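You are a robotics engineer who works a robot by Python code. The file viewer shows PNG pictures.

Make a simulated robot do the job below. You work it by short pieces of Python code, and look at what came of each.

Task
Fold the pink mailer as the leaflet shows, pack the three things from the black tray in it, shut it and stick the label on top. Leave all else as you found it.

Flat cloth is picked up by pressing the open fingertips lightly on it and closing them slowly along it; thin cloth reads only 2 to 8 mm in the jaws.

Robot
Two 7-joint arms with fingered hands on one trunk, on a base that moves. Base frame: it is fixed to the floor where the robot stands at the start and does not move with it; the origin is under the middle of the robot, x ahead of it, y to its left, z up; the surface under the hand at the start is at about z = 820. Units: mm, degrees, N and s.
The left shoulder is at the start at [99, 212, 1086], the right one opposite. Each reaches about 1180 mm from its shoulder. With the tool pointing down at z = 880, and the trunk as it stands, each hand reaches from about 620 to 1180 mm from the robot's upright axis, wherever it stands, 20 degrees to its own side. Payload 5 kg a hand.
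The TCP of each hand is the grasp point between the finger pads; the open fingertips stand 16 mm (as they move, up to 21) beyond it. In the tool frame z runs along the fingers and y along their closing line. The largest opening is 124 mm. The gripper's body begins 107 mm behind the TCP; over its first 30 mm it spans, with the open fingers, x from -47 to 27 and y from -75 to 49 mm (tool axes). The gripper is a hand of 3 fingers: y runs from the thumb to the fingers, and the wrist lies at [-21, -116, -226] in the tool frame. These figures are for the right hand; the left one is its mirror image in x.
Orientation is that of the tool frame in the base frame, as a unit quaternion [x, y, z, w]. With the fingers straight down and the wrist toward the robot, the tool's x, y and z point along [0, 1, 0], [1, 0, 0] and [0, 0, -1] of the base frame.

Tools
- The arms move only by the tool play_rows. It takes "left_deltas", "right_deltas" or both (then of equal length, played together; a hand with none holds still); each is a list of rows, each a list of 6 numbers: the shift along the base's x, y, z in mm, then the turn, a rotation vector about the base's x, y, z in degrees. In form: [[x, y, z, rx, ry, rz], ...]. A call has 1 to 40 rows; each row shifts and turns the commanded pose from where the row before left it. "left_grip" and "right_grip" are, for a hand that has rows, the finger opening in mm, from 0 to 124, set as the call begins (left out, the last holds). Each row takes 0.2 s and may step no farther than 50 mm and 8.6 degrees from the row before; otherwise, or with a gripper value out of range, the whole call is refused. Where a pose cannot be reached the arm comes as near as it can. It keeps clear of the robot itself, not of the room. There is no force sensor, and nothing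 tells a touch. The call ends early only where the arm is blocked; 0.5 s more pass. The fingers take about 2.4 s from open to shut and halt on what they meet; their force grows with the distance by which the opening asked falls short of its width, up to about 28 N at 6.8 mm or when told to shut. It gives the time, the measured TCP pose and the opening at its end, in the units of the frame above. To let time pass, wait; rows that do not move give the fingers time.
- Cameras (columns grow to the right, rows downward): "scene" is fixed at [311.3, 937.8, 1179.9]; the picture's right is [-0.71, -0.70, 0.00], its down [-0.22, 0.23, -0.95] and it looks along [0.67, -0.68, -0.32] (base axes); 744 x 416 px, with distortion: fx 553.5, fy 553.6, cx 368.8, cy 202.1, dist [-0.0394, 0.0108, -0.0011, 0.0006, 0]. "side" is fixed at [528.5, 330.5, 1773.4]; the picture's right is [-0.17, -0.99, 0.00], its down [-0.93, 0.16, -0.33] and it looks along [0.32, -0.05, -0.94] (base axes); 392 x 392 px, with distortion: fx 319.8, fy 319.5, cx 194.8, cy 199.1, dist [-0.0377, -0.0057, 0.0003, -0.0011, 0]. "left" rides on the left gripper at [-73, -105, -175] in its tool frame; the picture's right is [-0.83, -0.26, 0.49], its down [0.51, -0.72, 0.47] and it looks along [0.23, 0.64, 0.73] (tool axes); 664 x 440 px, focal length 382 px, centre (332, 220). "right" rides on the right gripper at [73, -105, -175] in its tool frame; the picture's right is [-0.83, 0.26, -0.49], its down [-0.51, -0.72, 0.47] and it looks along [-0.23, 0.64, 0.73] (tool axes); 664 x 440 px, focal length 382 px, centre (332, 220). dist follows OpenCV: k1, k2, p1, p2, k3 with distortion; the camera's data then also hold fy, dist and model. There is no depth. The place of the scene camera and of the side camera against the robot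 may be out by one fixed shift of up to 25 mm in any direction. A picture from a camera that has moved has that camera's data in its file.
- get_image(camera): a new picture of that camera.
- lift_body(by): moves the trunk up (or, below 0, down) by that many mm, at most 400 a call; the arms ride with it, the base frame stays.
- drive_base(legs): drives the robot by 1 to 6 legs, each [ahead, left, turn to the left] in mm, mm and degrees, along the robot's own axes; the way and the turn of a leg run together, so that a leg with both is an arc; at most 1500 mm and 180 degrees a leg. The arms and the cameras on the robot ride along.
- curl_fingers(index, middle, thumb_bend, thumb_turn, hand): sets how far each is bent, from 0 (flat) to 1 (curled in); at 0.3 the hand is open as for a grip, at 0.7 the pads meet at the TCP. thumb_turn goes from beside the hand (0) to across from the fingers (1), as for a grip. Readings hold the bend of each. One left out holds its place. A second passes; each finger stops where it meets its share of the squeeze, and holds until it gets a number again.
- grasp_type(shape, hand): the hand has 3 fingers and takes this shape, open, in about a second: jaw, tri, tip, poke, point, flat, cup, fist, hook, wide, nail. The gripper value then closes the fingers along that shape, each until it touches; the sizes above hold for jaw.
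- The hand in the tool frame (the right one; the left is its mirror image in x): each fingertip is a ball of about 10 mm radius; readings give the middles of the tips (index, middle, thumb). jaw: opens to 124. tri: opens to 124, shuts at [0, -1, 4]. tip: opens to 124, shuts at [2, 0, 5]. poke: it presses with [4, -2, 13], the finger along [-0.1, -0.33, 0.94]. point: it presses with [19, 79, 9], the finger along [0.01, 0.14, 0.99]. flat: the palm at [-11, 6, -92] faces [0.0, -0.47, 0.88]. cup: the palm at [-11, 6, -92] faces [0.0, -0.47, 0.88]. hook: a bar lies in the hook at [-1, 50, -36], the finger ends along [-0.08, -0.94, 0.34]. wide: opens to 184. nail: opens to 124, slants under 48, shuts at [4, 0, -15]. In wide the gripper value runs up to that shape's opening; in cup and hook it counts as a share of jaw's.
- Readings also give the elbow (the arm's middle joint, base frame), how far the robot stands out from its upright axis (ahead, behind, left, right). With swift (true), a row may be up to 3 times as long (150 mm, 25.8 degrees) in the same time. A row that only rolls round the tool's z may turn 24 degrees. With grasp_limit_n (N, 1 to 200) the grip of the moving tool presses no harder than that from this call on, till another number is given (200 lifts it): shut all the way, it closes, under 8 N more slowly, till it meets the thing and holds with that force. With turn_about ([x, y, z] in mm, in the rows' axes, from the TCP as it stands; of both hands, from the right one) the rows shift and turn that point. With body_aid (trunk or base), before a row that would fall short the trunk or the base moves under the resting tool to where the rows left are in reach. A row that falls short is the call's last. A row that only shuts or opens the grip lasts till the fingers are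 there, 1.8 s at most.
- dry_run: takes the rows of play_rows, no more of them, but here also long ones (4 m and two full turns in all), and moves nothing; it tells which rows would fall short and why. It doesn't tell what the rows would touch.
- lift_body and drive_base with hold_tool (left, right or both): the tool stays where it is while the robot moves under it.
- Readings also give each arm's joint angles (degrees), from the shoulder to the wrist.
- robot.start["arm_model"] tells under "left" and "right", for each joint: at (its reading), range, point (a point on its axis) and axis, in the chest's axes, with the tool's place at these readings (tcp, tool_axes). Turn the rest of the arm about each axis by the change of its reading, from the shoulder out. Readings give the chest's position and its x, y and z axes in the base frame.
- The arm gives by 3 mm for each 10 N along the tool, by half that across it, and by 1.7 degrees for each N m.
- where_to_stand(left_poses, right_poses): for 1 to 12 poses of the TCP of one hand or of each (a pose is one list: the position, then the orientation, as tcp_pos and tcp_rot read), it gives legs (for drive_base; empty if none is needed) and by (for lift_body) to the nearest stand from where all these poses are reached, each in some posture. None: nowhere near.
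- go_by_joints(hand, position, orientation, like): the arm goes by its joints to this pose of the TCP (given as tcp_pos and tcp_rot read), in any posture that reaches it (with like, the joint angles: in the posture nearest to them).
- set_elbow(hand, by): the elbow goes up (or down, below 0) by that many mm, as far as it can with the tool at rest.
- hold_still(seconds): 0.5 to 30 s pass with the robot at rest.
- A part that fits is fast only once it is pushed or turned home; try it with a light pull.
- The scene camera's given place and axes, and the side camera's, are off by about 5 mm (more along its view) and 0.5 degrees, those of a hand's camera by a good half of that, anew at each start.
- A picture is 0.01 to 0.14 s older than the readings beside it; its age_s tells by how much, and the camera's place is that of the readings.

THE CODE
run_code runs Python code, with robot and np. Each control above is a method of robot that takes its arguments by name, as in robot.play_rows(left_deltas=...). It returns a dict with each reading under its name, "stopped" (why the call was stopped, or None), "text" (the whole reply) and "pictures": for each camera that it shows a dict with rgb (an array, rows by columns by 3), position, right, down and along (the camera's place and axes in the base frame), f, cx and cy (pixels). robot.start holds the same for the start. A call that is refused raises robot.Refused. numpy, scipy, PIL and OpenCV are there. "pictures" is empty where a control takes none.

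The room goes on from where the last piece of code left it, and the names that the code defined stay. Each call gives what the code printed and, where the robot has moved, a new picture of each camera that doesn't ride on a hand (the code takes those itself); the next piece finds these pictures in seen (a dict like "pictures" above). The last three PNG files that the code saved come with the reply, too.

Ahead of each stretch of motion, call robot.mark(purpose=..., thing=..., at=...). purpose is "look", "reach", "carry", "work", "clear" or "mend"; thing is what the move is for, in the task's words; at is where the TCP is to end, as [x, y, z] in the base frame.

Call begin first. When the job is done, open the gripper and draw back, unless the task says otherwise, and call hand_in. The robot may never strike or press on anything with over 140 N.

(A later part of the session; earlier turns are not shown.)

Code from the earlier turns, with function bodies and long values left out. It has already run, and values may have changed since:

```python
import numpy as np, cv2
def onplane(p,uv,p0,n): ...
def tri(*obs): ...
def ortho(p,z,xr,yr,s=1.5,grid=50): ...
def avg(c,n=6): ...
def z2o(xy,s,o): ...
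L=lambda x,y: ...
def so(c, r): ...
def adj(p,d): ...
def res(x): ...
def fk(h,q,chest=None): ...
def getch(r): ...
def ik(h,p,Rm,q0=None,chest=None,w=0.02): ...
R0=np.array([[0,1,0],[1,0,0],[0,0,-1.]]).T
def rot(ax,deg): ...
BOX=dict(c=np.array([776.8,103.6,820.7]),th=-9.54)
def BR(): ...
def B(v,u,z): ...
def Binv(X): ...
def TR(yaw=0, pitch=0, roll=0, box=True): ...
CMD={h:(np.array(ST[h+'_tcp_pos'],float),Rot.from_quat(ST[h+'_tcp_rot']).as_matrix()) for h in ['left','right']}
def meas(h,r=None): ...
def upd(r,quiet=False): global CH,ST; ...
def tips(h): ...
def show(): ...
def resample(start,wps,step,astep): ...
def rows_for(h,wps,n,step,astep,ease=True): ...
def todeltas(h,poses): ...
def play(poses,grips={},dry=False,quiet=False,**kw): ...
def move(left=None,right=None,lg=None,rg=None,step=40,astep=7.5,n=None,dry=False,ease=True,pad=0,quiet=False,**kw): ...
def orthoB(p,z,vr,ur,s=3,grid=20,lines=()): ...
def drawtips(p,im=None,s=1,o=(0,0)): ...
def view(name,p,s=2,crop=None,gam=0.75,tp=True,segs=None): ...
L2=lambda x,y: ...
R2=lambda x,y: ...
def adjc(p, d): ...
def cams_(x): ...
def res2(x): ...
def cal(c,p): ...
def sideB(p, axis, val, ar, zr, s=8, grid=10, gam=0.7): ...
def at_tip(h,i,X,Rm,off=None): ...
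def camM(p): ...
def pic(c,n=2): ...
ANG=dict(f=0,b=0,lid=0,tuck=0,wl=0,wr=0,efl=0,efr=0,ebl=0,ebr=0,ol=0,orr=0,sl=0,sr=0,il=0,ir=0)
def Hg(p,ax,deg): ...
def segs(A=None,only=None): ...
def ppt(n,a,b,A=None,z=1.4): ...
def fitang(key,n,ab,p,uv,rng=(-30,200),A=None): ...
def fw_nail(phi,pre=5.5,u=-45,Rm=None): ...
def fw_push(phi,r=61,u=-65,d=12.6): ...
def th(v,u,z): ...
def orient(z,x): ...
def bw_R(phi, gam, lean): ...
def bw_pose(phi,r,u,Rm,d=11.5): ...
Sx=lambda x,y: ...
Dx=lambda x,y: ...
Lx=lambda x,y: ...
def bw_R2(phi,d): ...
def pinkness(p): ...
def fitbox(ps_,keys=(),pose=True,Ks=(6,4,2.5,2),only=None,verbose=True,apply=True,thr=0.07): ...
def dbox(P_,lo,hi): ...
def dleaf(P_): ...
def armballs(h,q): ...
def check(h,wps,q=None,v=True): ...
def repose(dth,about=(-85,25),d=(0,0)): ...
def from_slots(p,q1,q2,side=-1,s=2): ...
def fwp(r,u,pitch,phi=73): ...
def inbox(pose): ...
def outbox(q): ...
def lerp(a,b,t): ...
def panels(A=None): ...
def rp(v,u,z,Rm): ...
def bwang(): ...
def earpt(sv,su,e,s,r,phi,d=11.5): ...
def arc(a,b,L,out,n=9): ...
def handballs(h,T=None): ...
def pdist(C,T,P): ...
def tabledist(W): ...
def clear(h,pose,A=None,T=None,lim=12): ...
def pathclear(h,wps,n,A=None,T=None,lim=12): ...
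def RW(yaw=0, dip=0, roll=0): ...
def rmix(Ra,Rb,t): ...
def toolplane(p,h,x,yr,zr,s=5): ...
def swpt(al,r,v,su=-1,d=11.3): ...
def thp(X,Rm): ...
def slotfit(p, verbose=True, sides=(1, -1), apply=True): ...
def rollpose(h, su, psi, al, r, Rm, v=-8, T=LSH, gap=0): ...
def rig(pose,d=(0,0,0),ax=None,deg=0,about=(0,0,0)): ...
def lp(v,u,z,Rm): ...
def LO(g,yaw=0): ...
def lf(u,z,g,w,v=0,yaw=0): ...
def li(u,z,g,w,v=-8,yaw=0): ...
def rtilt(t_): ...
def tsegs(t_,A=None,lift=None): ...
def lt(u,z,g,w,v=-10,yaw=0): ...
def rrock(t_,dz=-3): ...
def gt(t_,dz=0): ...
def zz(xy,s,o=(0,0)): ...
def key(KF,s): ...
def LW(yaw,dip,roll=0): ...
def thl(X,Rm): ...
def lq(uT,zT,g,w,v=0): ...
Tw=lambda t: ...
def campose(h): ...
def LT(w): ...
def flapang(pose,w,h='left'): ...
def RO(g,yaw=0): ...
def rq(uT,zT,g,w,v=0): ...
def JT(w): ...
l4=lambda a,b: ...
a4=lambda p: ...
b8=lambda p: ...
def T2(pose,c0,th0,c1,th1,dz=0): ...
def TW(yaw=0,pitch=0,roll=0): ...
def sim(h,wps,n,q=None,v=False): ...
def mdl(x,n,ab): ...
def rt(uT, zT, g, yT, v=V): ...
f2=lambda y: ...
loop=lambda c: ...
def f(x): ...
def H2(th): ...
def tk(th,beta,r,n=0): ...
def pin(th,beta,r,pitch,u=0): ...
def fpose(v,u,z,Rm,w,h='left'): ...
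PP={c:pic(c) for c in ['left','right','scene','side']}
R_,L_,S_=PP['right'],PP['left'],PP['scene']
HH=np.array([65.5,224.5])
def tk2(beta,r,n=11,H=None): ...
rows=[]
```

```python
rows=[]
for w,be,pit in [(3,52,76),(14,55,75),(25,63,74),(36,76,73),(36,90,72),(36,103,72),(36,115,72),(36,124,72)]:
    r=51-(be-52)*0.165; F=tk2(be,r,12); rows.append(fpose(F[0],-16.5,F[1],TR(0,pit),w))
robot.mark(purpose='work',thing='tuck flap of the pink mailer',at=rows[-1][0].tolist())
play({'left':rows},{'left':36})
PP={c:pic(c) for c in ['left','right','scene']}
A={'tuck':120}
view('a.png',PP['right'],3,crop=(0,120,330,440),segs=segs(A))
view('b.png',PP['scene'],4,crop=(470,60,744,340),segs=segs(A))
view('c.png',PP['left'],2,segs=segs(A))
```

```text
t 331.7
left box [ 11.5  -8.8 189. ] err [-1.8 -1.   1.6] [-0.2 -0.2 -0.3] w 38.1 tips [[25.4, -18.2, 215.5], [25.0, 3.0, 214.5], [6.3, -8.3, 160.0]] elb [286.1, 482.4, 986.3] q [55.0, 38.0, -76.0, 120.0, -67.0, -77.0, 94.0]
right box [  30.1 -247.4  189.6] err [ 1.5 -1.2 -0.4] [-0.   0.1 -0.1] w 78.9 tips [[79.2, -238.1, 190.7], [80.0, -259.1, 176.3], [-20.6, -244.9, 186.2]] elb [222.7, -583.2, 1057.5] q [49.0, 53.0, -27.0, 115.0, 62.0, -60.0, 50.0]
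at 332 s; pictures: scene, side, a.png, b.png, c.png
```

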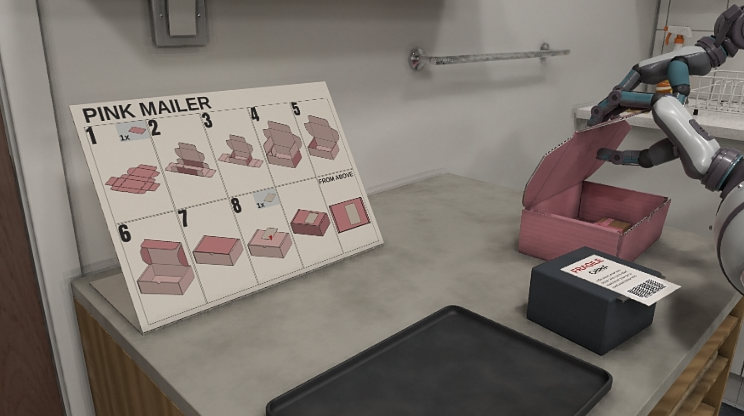

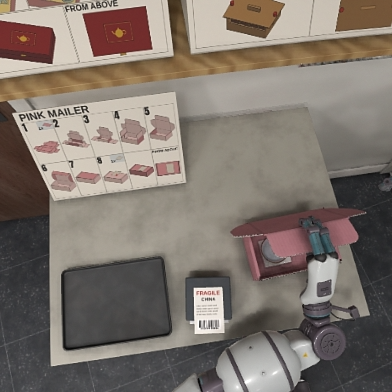

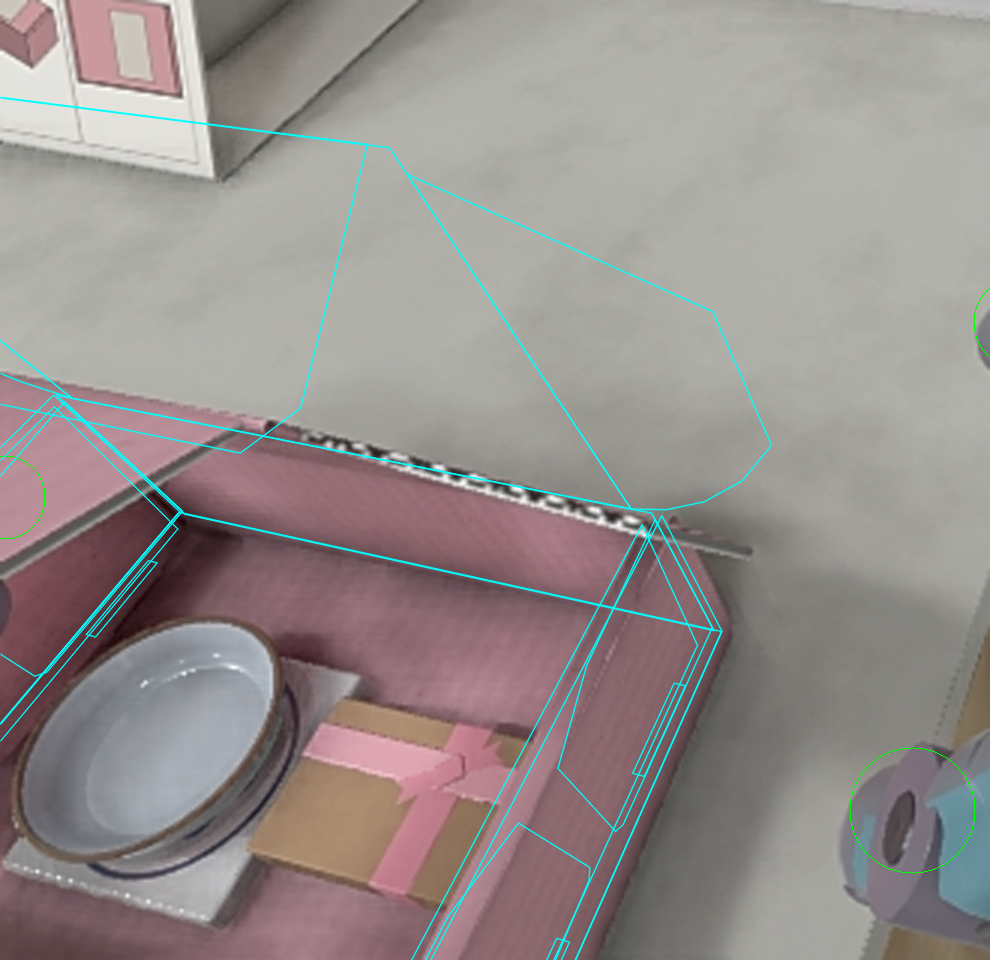

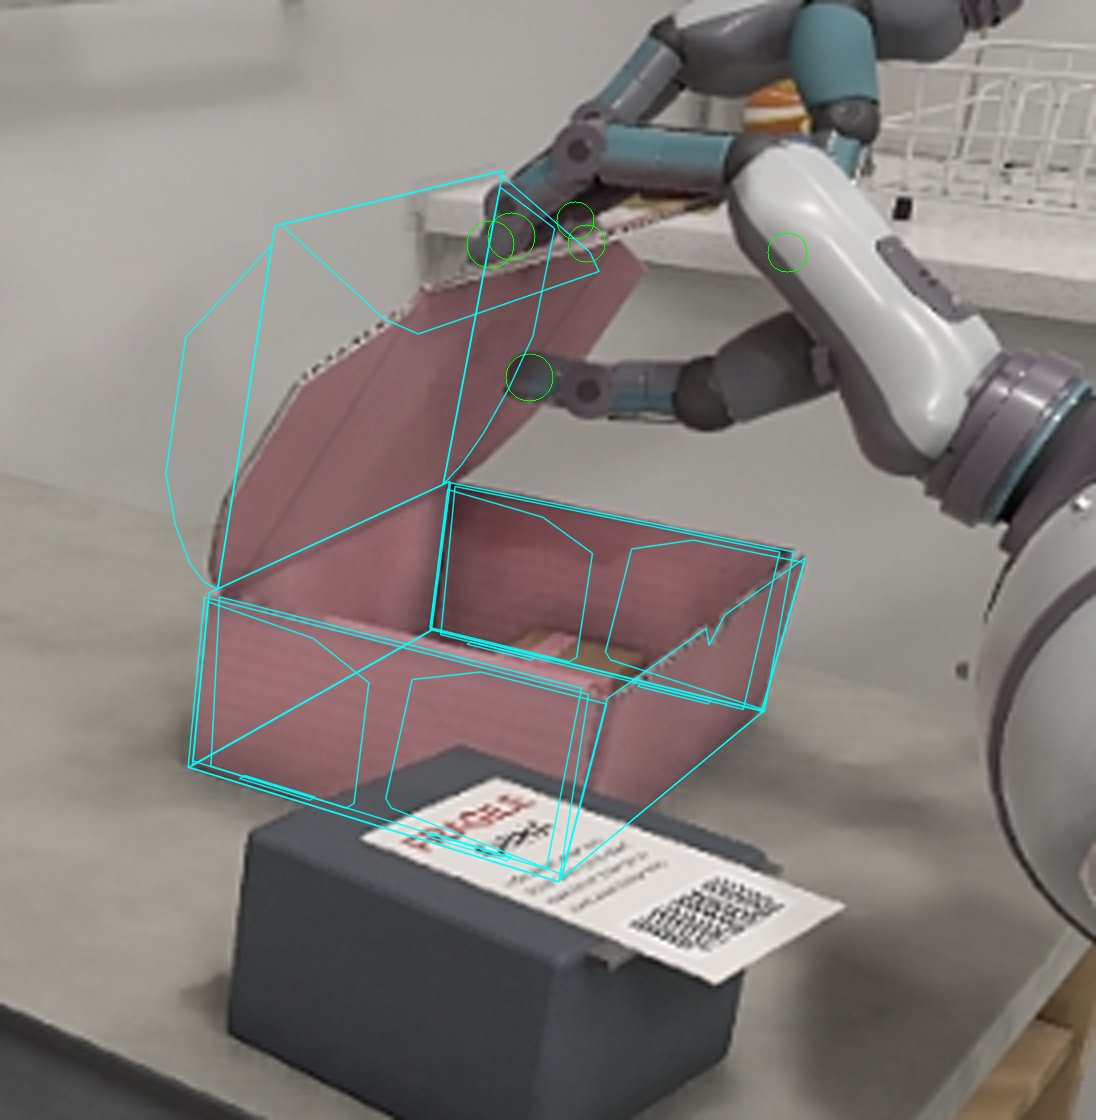

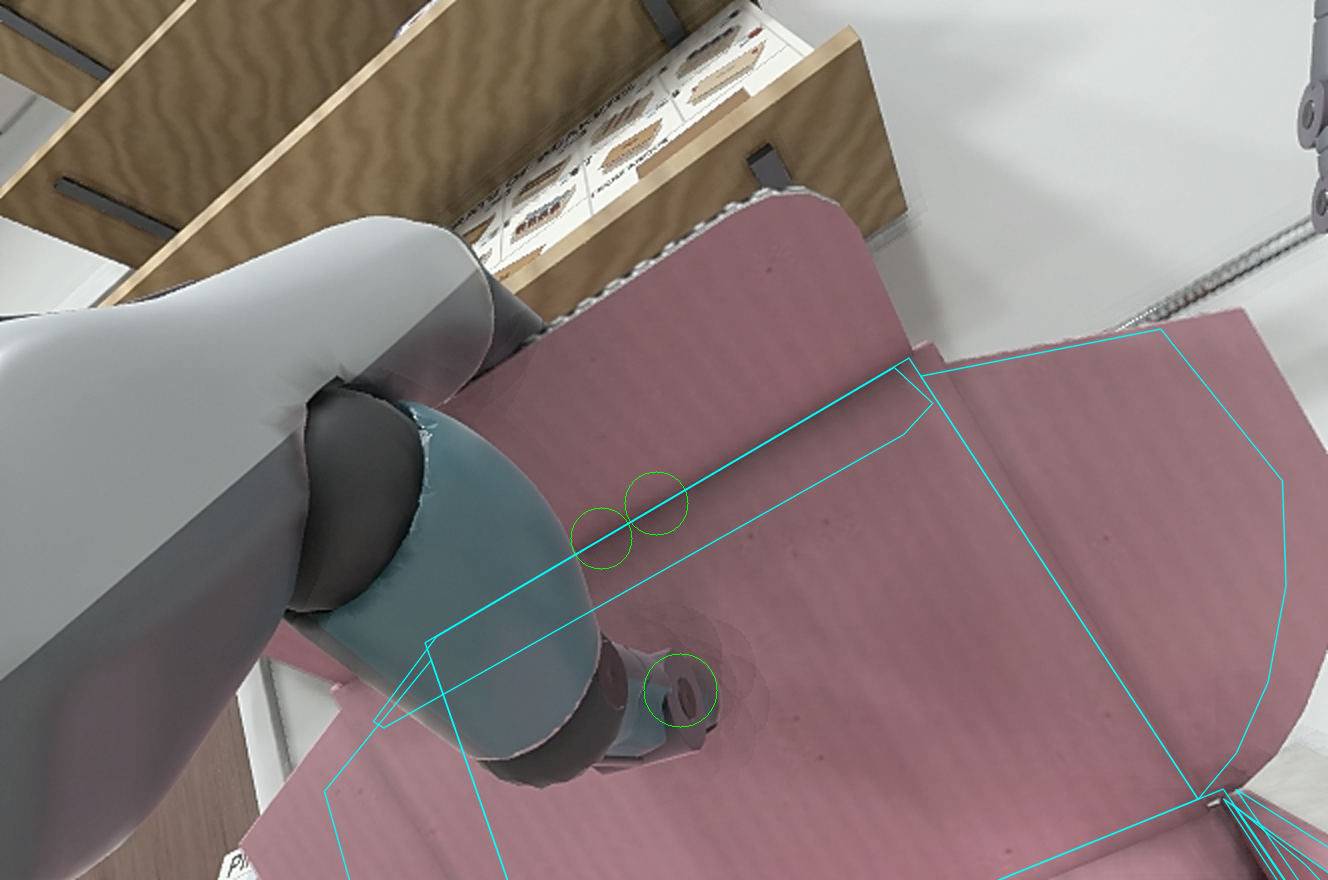

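```python
PP['side']=pic('side')
ANG.update(lid=25,tuck=45)
x=fitbox([PP['right'],PP['scene'],PP['left'],PP['side']],keys=['lid','tuck','wr','wl'],only=['lid','tuck','wr','wl'],pose=False,Ks=(10,6,4,2.5,2))
R_,L_,S_=PP['right'],PP['left'],PP['scene']
for nm,obs in [('lid R corner',[(R_,zz((272,426),3,(0,120))),(L_,zz((933,343),2))]),
 ('wing R corner',[(R_,zz((648,532),3,(0,120))),(L_,zz((1243,309),2))]),
 ('lid L corner',[(S_,zz((421,287),4,(470,60))),(L_,zz((332,687),2))]),
 ('wing L corner',[(S_,zz((300,382),4,(470,60))),(L_,zz((240,846),2))]),
 ]:
    X,e=tri(*obs); print(nm,Binv(X).round(1),np.round(e,1))
print(ppt('lid',306.6,109),ppt('wr',273,-174.3))
view('a.png',PP['right'],3,crop=(0,120,330,440),segs=segs())
view('b.png',PP['scene'],4,crop=(470,60,744,340),segs=segs())
view('c.png',PP['left'],2,segs=segs())
```

```text
fit d [ 0.01 -0.02 -0.  ] {'lid': 27.1, 'tuck': 42.5, 'wr': 4.6, 'wl': 2.9} n 321 med 1.24
lid R corner [  11.5 -111.2  209.3] [1.1 1. ]
wing R corner [  20.5 -175.6  179.9] [0.8 1.2]
lid L corner [  9.2 103.9 212.3] [0.3 0.8]
wing L corner [ 21.8 169.7 184.1] [0.7 1.7]
[  8.67 109.   213.02] [  19.35 -174.07  180.74]
at 332 s; pictures: a.png, b.png, c.png
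```

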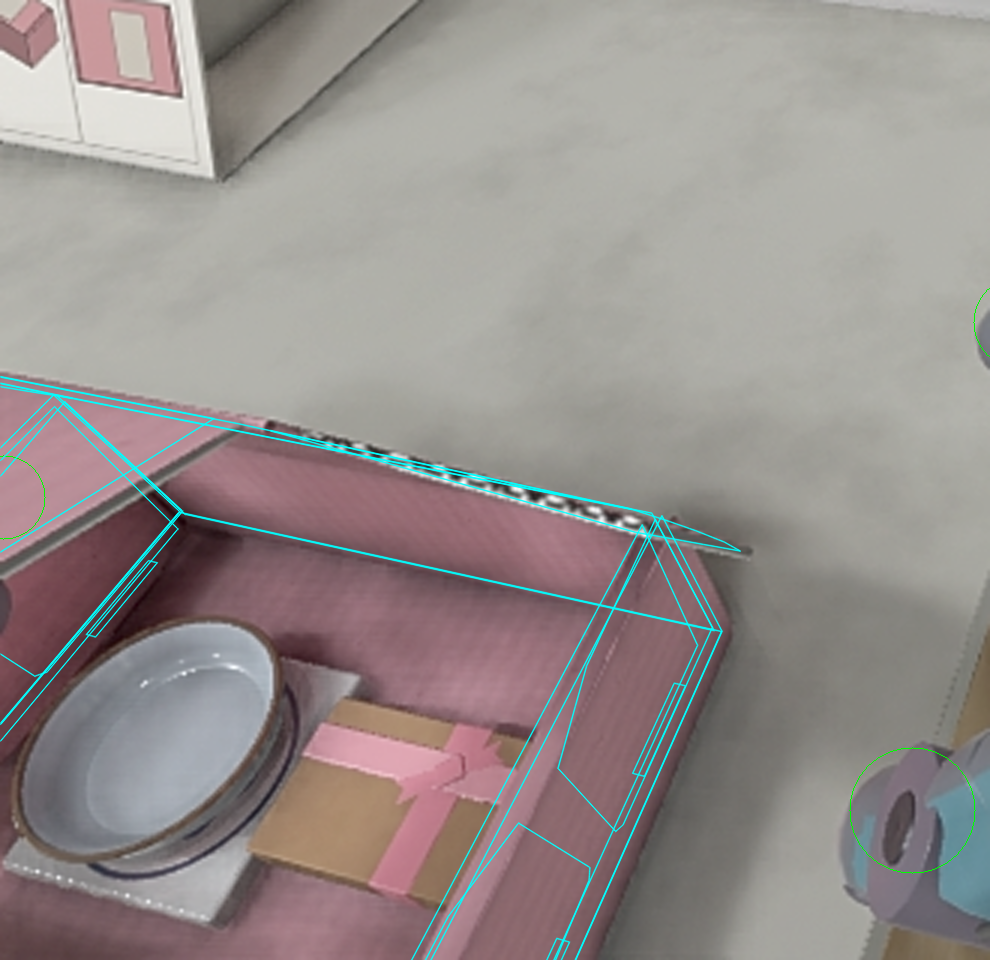

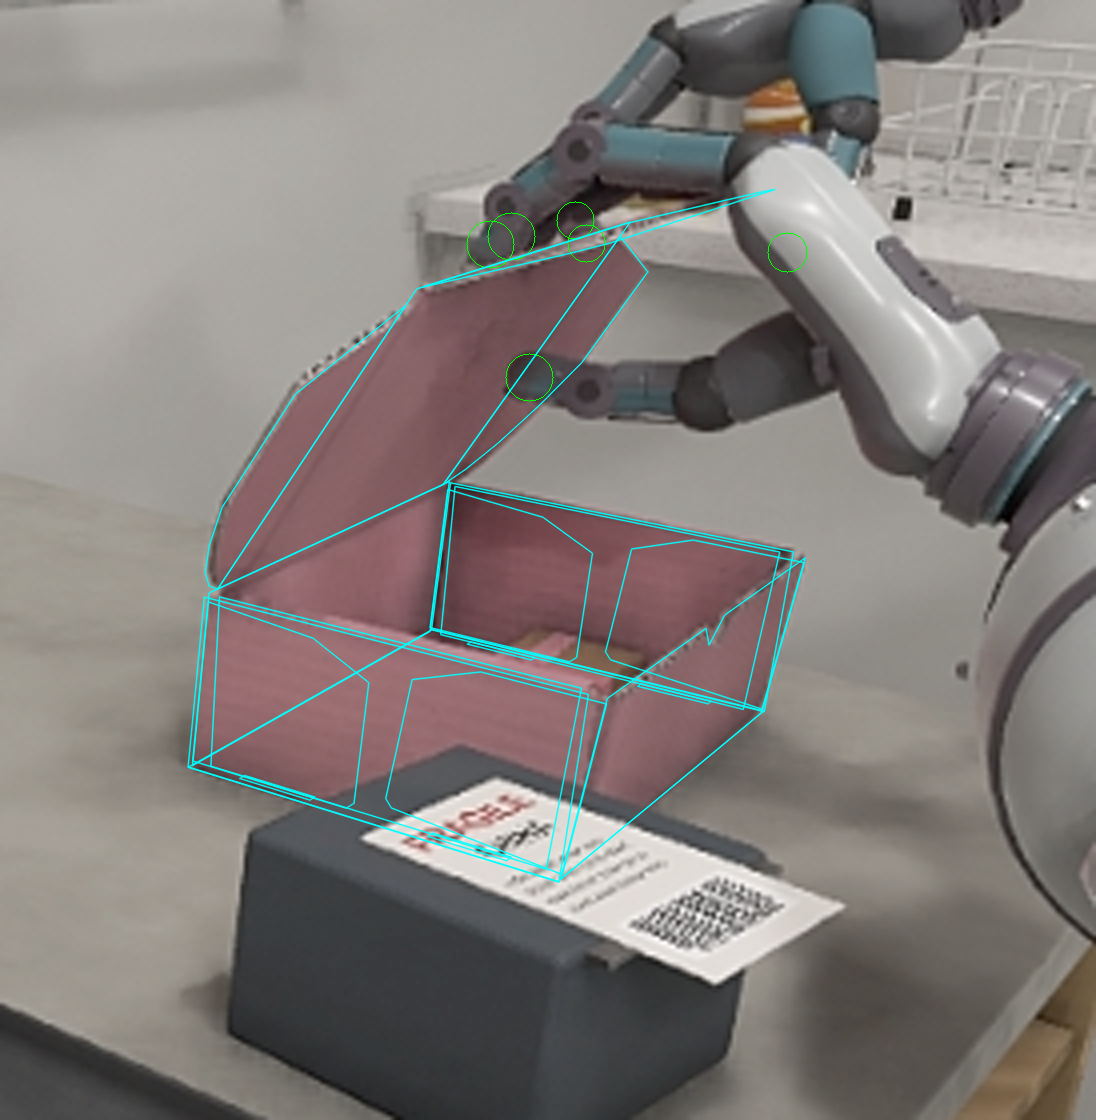

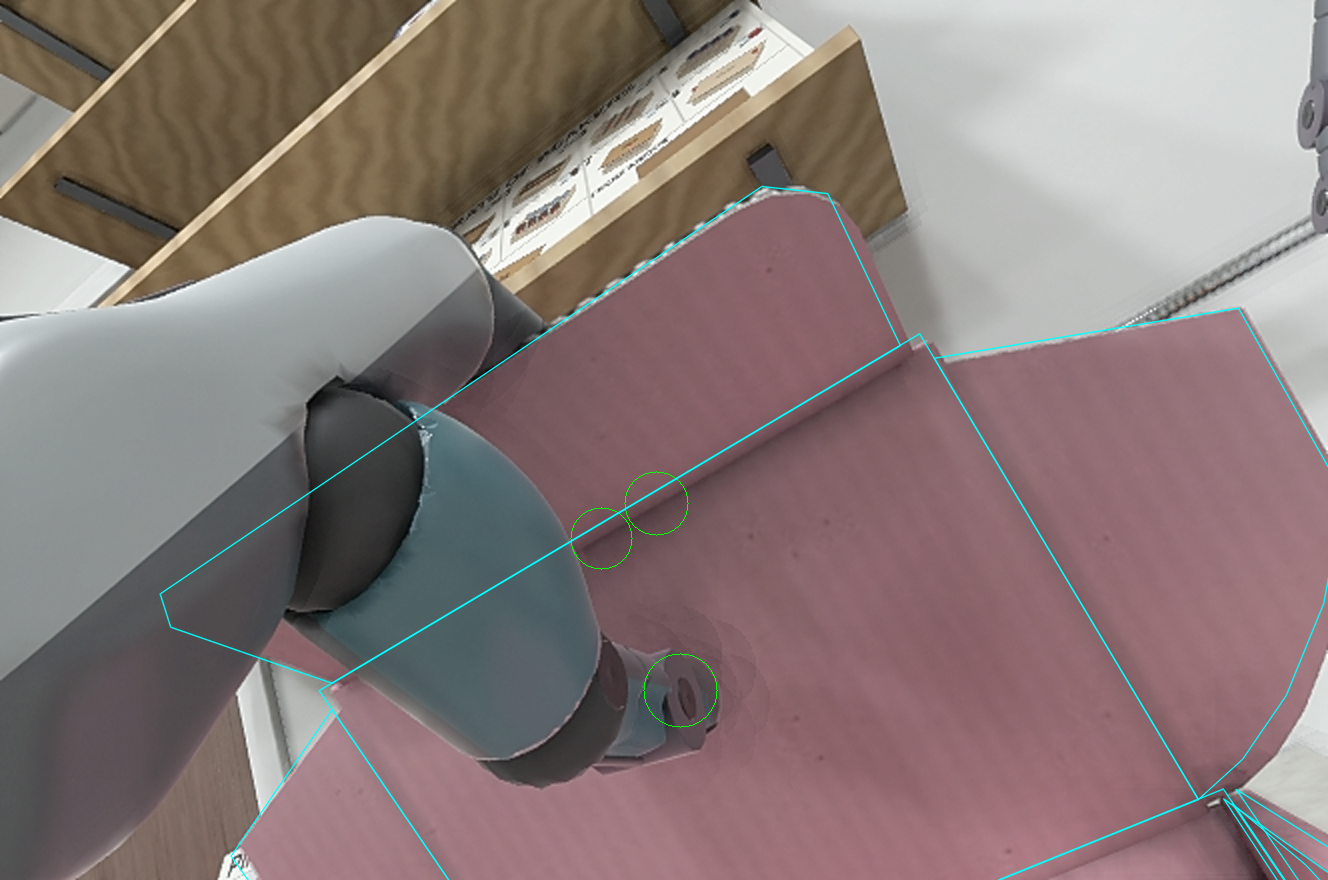

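```python
LL=149.5
def LP(th,s,d): # lid coords -> (v,z)
    a=np.radians(th); return np.array([78-s*np.cos(a)-d*np.sin(a),78.2+s*np.sin(a)-d*np.cos(a)])
def tpose(v,u,z,Rm,w): return (B(v,u,z)-Rm@[0,-10-w/2,4.5],Rm)
wps=[fpose(20,-16.5,242,TR(0,70),38),fpose(-10,-16.5,270,TR(0,68),38),fpose(-52,-16.5,286,TR(0,62),38),tpose(-62,-10,280,TR(0,38),38),tpose(-15,-10,300,TR(0,14),38)]
rows=rows_for('left',wps,13,40,7.5)
for ps in rows:
    print(Binv(ps[0]).round(0),[clear('left',ps,{'lid':l,'tuck':42},JT(38),8) for l in (27,20,13)])
check('left',rows[::3]+rows[-1:])
play({'left':rows},dry=True)
```

```text
[  9.  -8. 206.] [{}, {'lid': ('ix8', 1), 'tuck': ('md8', -3)}, {'tuck': ('ix5', -11)}]
[ -9.  -8. 230.] [{}, {}, {'tuck': ('md8', -8)}]
[-35.  -8. 249.] [{'tuck': ('th8', 1)}, {}, {'tuck': ('md8', 2)}]
[-64.  -8. 260.] [{}, {}, {}]
[-64.  -8. 270.] [{}, {}, {}]
[-57.  -9. 280.] [{}, {}, {}]
[-50.  -9. 289.] [{}, {}, {}]
[-44. -10. 299.] [{}, {}, {}]
[-32. -10. 303.] [{}, {}, {}]
[-19. -10. 306.] [{}, {}, {}]
[ -5. -10. 308.] [{}, {}, {}]
[  6. -10. 310.] [{}, {}, {}]
[ 12. -10. 311.] [{}, {}, {}]
[  9.  -8. 206.] [ 56.  39. -75. 123. -63. -77.  91.] err 0.0 elb [290. 483. 992.] {}
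[-64.  -8. 260.] [ 57.  40. -74. 138. -52. -85.  77.] err 0.0 elb [290. 490. 998.] {}
[-50.  -9. 289.] [ 64.  36. -65. 142. -22. -95.  67.] err 0.0 elb [ 341.  468. 1024.] {}
[-19. -10. 306.] [  70.   32.  -53.  136.    5. -102.   61.] err 0.0 elb [ 387.  437. 1050.] {}
[ 12. -10. 311.] [  74.   28.  -47.  127.   21. -107.   56.] err 0.0 elb [ 417.  410. 1068.] {}
[ 12. -10. 311.] [  74.   28.  -47.  127.   21. -107.   56.] err 0.0 elb [ 417.  410. 1068.] {}
every row is in reach
left fingertips at the last pose, as now bent (base frame): [[697.0, 28.0, 1132.0], [696.0, 51.0, 1132.0], [643.0, 37.0, 1120.0]]
at 332 s; pictures: scene, side
```

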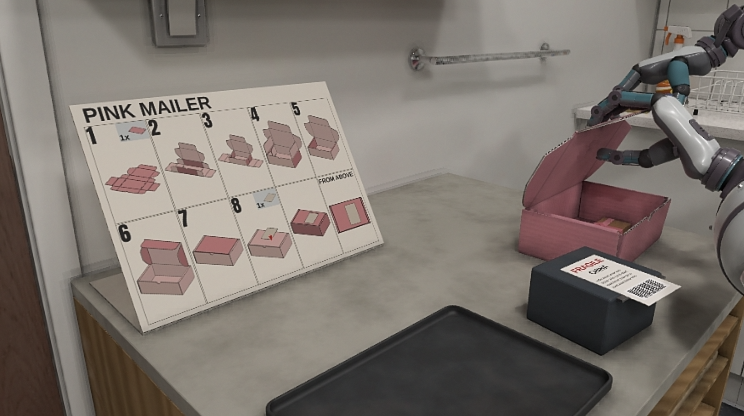

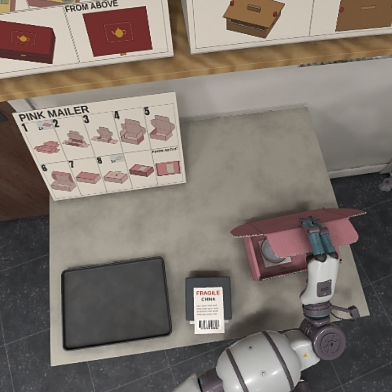

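```python
print([j['range'] for j in robot.start['arm_model']['left']['joints']] if 'joints' in robot.start['arm_model']['left'] else robot.start['arm_model']['left'])
def LR(th,yaw=0,roll=0,pitch=0): # orientation in the lid's frame (lid upright = box frame)
    return BR()@rot([0,1,0],-(90-th))@rot([0,0,1],yaw)@rot([1,0,0],roll)@rot([0,1,0],-pitch)@R0
def WP(h,th,w,s,d,n=0): # point on wing (n: out of its back face)
    sg=1 if h=='left' else -1; a=np.radians(w)
    uo=109+d*np.cos(a)+n*np.sin(a); df=1.4+d*np.sin(a)-n*np.cos(a); P=LP(th,s,df); return B(P[0],sg*uo,P[1])
def wpinch(h,th,w,yaw,s=104,d=42,roll=35,pitch=0):
    sg=1 if h=='left' else -1; Rm=LR(th,sg*yaw,-sg*roll,pitch); return (WP(h,th,w,s,d)-Rm@[0,0,4.5],Rm)
def wpush(h,th,w,Rm,op,s=109,d=32):
    sx=1 if h=='right' else -1; return (WP(h,th,w,s,d,11.5)-Rm@[sx*8.7,10+op/2,4.6],Rm)
for h in ['left','right']:
    sg=1 if h=='left' else -1
    q=np.array([74,28,-47,127,21,-107,56.]) if h=='left' else None
    print(h)
    check(h,[wpinch(h,76,4,4),wpinch(h,76,25,30),wpinch(h,78,50,58),wpush(h,78,70,TR(sg*35,10,-sg*35),50),wpush(h,76,93,TR(sg*15,10,-sg*35),50),wpush(h,50,93,TR(sg*15,10,-sg*35),50),wpush(h,30,93,TR(sg*15,10,-sg*35),50)],q)
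print('tuck')
for u in (-10,-45):
    check('left',[tpose(-15,u,300,TR(0,14),38),tpose(-5,u,270,TR(0,14),38),tpose(0,u,175,TR(0,14),38)],np.array([74,28,-47,127,21,-107,56.]))
```

```text
{'at': [75.52, 50.34, -1.35, 129.14, 58.07, -114.88, 33.27], 'range': [[-66.0, 170.0], [-23.0, 147.0], [-147.0, 147.0], [2.0, 144.0], [-164.0, 164.0], [-115.0, 115.0], [-172.0, 172.0]], 'point': [[20.0, 127.9, 0.0], [20.0, 211.7, 0.0], [108.7, 322.2, -22.9], [325.2, 579.5, -41.7], [322.7, 530.3, 95.5], [267.9, 380.9, 350.1], [320.5, 380.8, 334.2]], 'axis': [[0.0, -1.0, 0.0], [0.25, 0.0, 0.9683], [-0.618, -0.7699, 0.1595], [0.7393, -0.638, -0.2152], [0.1826, 0.4976, -0.848], [-0.1591, -0.8362, -0.5249], [-0.957, 0.0, 0.29]], 'slides': [False, False, False, False, False, False, False], 'tcp': [494.4, 359.5, 236.3], 'tool_axes': [[0.0, 1.0, -0.0002], [0.8076, 0.0001, 0.5898], [0.5898, -0.0001, -0.8076]]}
left
[ 48. 153. 182.] [ 34.  40. -11. 119.  46. -57.  42.] err 0.0 elb [175. 512. 954.] {}
[ 32. 149. 178.] [ 27.  23.  -6. 128.  13. -68.  63.] err 0.0 elb [137. 395. 872.] {}
[ 21. 137. 176.] [ 27.   7. -11. 131. -21. -82.  79.] err 0.0 elb [138. 260. 837.] {}
[ -4. 116. 173.] [ 28.  14. -12. 133.  -6. -86.  67.] err 0.0 elb [151. 320. 850.] {}
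[-17. 116. 169.] [ 27.  23.  -7. 132.  20. -77.  55.] err 0.0 elb [137. 393. 871.] {}
[-54. 116. 134.] [ 19.  23.  -6. 135.  18. -72.  55.] err 0.0 elb [ 78. 394. 864.] {}
[-69. 116.  97.] [ 14.  23.  -6. 134.  16. -67.  54.] err 0.0 elb [ 40. 391. 862.] {}
right
[  48. -153.  182.] [ 44.  41. -28. 120.  36. -55.  57.] err 0.0 elb [ 230. -511.  977.] {}
[  32. -149.  178.] [ 35.  27. -24. 128.   4. -71.  78.] err 0.0 elb [ 190. -414.  894.] {}
[  21. -137.  176.] [ 33.  11. -28. 128. -26. -89.  93.] err 0.0 elb [ 190. -290.  854.] {}
[  -4. -116.  173.] [ 36.  17. -29. 131. -11. -91.  80.] err 0.0 elb [ 208. -335.  870.] {}
[ -17. -116.  169.] [ 35.  26. -25. 131.  11. -78.  70.] err 0.0 elb [ 195. -411.  894.] {}
[ -54. -116.  134.] [ 28.  28. -25. 134.   8. -74.  71.] err 0.0 elb [ 144. -421.  885.] {}
[ -69. -116.   97.] [ 24.  28. -26. 133.   5. -69.  72.] err 0.0 elb [ 109. -425.  881.] {}
tuck
[ 12. -10. 311.] [  74.   28.  -47.  127.   21. -107.   56.] err 0.0 elb [ 417.  409. 1068.] {}
[ 22. -10. 281.] [  72.   28.  -48.  125.   19. -103.   57.] err 0.0 elb [ 405.  415. 1055.] {}
[ 27. -10. 186.] [ 64.  31. -53. 123.  12. -94.  59.] err 0.0 elb [ 363.  431. 1016.] {}
[ 12. -45. 311.] [  75.   24.  -49.  125.   19. -108.   58.] err 0.0 elb [ 432.  378. 1068.] {}
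[ 22. -45. 281.] [  73.   25.  -51.  123.   17. -105.   58.] err 0.0 elb [ 421.  385. 1055.] {}
[ 27. -45. 186.] [ 66.  27. -55. 121.  10. -96.  60.] err 0.0 elb [ 381.  402. 1016.] {}
at 332 s; pictures: none, as the robot has not moved
```

```python
wps=[fpose(20,-16.5,243,TR(0,70),38),fpose(-10,-20,271,TR(0,68),38),fpose(-50,-28,287,TR(0,62),38),tpose(-58,-32,280,TR(0,40),38),tpose(-15,-40,298,TR(0,18),38)]
rows=rows_for('left',wps,12,40,7.5)
robot.mark(purpose='reach',thing='tuck flap of the pink mailer',at=rows[-1][0].tolist())
play({'left':rows})
PP={c:pic(c) for c in ['left','right','scene','side']}
ANG.update(lid=17,tuck=42)
x=fitbox([PP['right'],PP['scene'],PP['left'],PP['side']],keys=['lid','tuck','wr','wl'],only=['lid','tuck','wr','wl'],pose=False,Ks=(12,8,6,4,2.5,2))
view('a.png',PP['right'],3,crop=(0,120,330,440),segs=segs())
view('b.png',PP['scene'],4,crop=(470,40,744,320),segs=segs())
view('c.png',PP['left'],2,segs=segs())
```

```text
t 334.9
left box [  9.8 -41.2 310. ] err [-1.4 -1.2 -1.2] [-0.1  0.2  0.2] w 35.4 tips [[36.6, -50.5, 314.5], [38.5, -25.9, 314.1], [-16.8, -40.7, 297.4]] elb [419.2, 377.8, 1044.9] q [72.0, 23.0, -48.0, 127.0, 13.0, -107.0, 55.0]
right box [  30.4 -247.2  189.8] err [ 1.8 -1.1 -0.2] [-0.   0.1 -0.1] w 78.9 tips [[79.5, -238.0, 190.9], [80.3, -259.0, 176.5], [-20.3, -244.7, 186.4]] elb [222.7, -583.2, 1057.5] q [49.0, 53.0, -27.0, 115.0, 62.0, -60.0, 50.0]
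fit d [ 6.42 -0.01 -0.02] {'lid': 9.8, 'tuck': 78.8, 'wr': 9.6, 'wl': 8.0} n 235 med 1.38
at 335 s; pictures: scene, side, a.png, b.png, c.png
```

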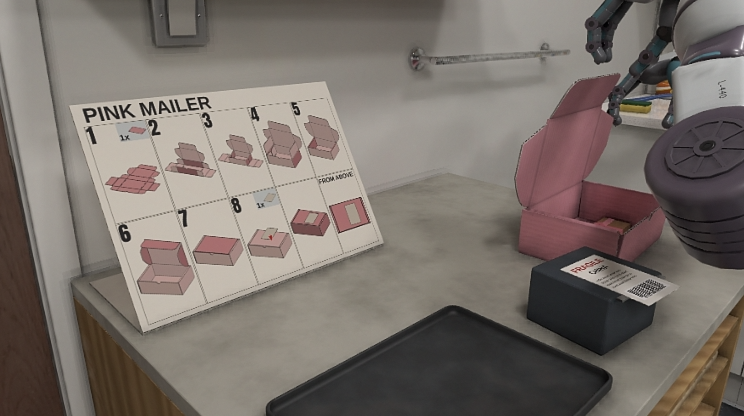

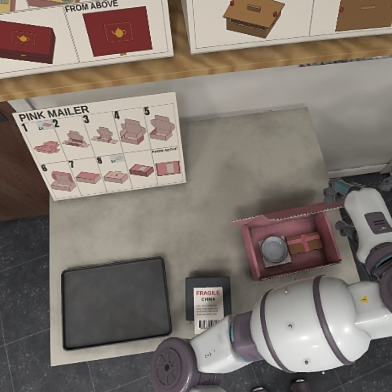

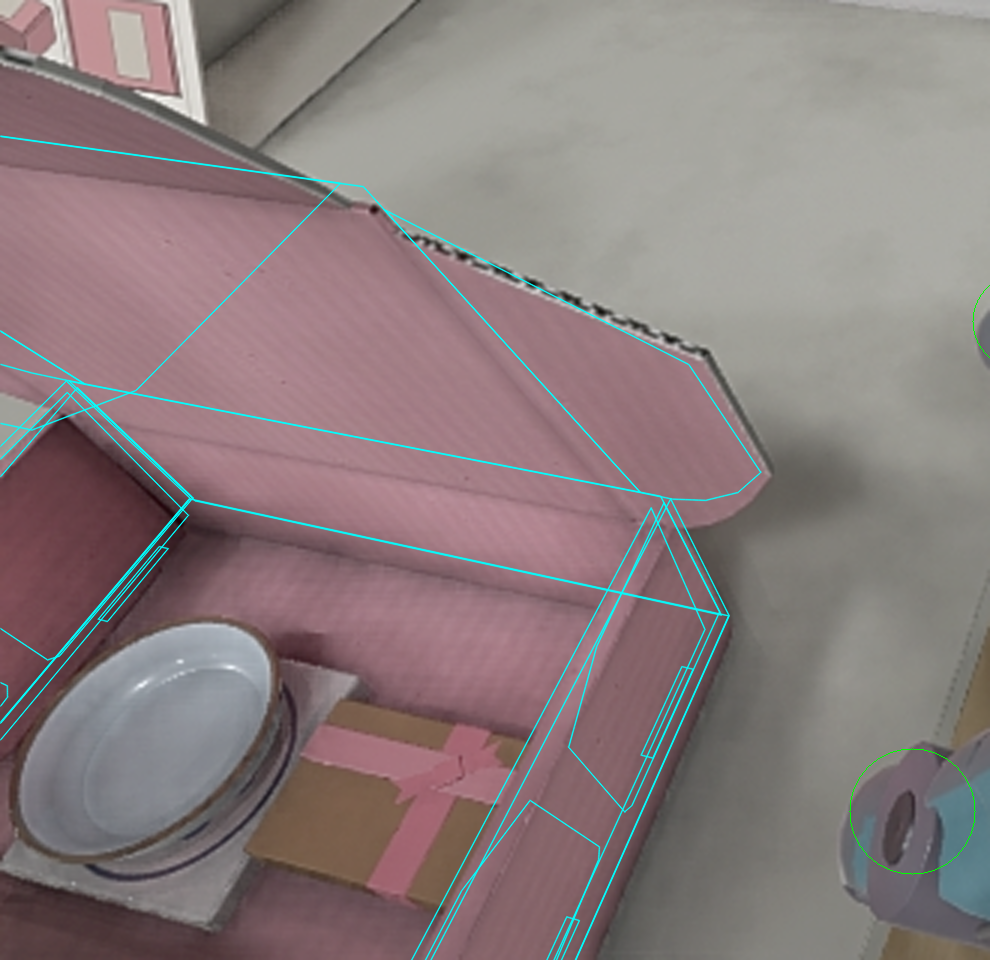

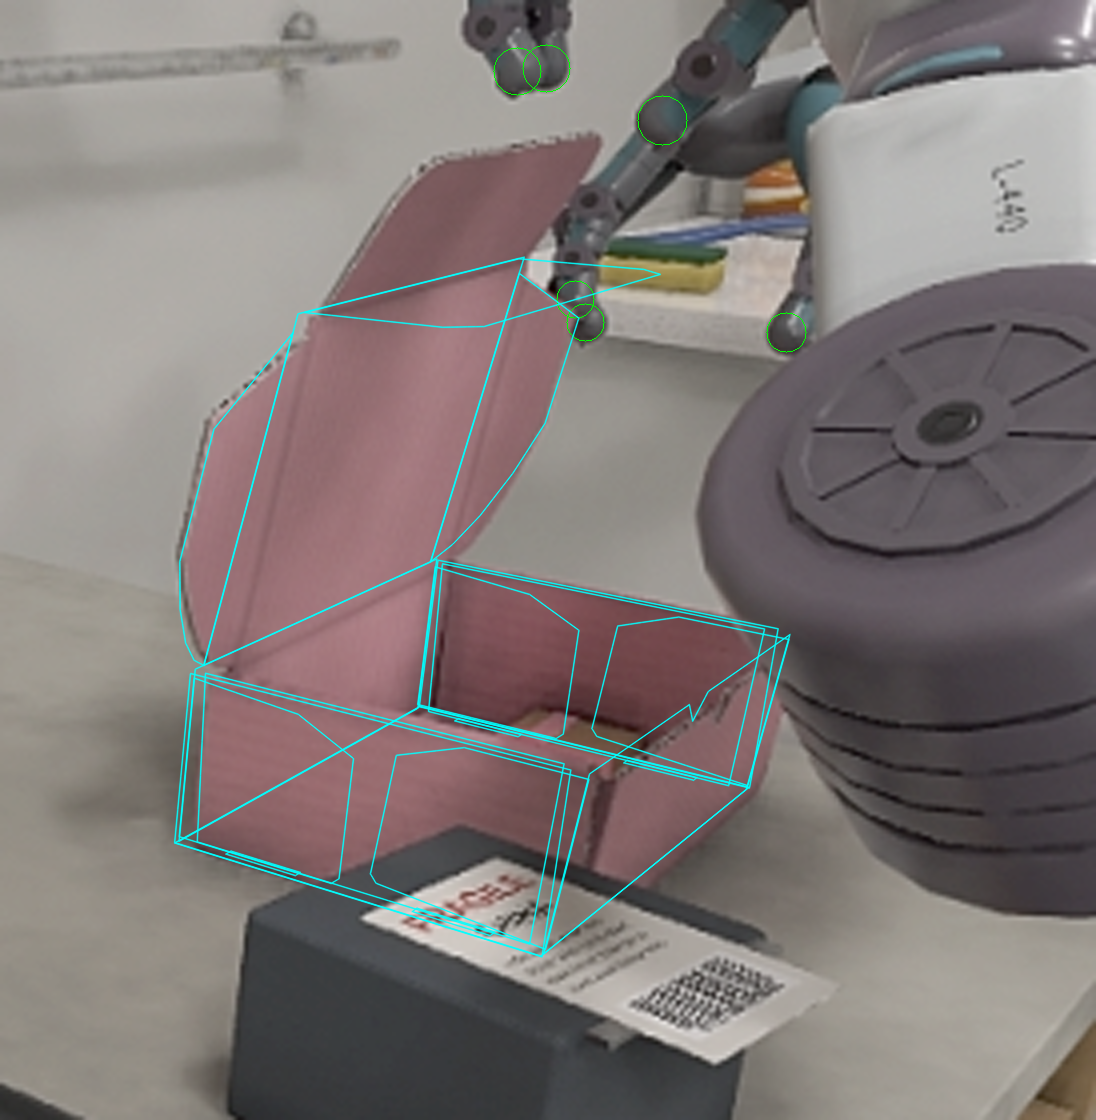

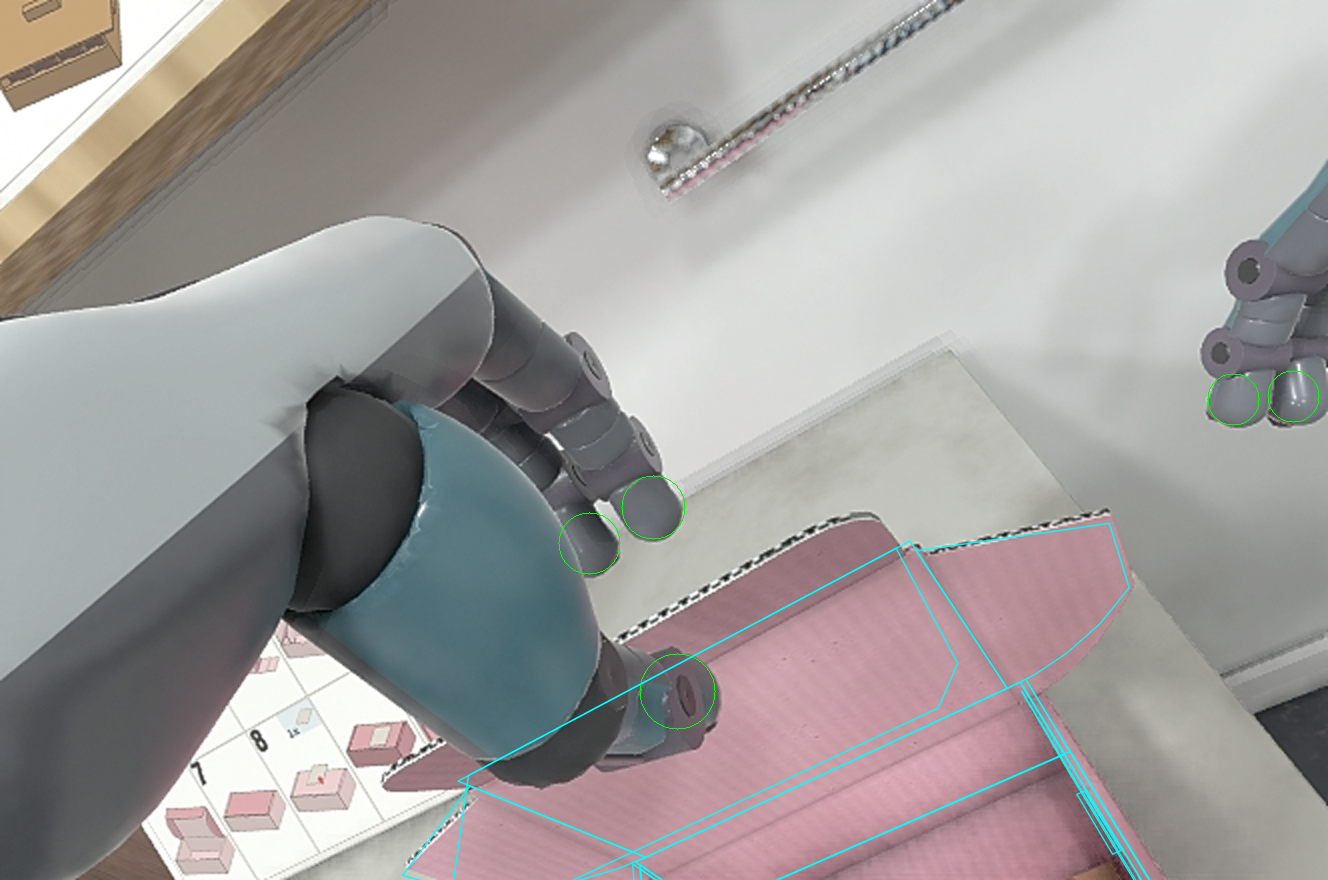

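```python
BOX['c']=np.array([658.48,48.07,820.]); BOX['th']=0.716
R_,L_,S_=PP['right'],PP['left'],PP['scene']
for nm,obs in [('lid R corner',[(R_,zz((376,209),3,(0,120))),(L_,zz((915,546),2))]),
 ('wing R corner',[(R_,zz((706,354),3,(0,120))),(L_,zz((1109,513),2))]),
 ('wing R low',[(R_,zz((771,473),3,(0,120))),(L_,zz((1135,578),2))]),
 ('wing L corner',[(S_,zz((210,418),4,(470,40))),(L_,zz((409,862),2))]),
 ('wing L start',[(S_,zz((300,340),4,(470,40))),(L_,zz((470,800),2))]),
 ('tuck L tip',[(S_,zz((424,162),4,(470,40))),(L_,zz((390,770),2))]),
 ]:
    X,e=tri(*obs); print(nm,Binv(X).round(1),np.round(e,1))
ANG.update(lid=8,tuck=25,wr=4,wl=3)
x=fitbox([PP['right'],PP['scene'],PP['left']],keys=['lid','tuck','wr','wl'],only=['lid','tuck','wr','wl','ol','or'],pose=True,Ks=(4,2.5,2))
print(ppt('lid',306.6,109),ppt('wr',273,-174.3),ppt('wl',273,174.3),ppt('tuck',373,92))
view('a.png',PP['right'],3,crop=(0,120,330,440),segs=segs())
view('b.png',PP['scene'],4,crop=(470,40,744,320),segs=segs())
view('c.png',PP['left'],2,segs=segs())
```

```text
lid R corner [  58.1 -109.8  222.7] [1.3 1.1]
wing R corner [  56.8 -175.9  192.6] [0.4 0.4]
wing R low [  61.8 -177.3  142.8] [1.2 1.2]
wing L corner [ 59.2 168.6 195. ] [0.4 0.7]
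wing L start [ 55.1 110.5 217.5] [0.3 0.5]
tuck L tip [ 24.7  84.5 284.9] [0.8 1.8]
fit d [ 1.88 -5.13 -0.13] {'lid': 10.2, 'tuck': 17.8, 'wr': 4.6, 'wl': 1.2} n 299 med 0.51
[ 51.   109.   227.38] [  51.77 -174.07  193.38] [ 55.57 174.28 194.06] [ 19.89  92.   285.97]
at 335 s; pictures: a.png, b.png, c.png
```

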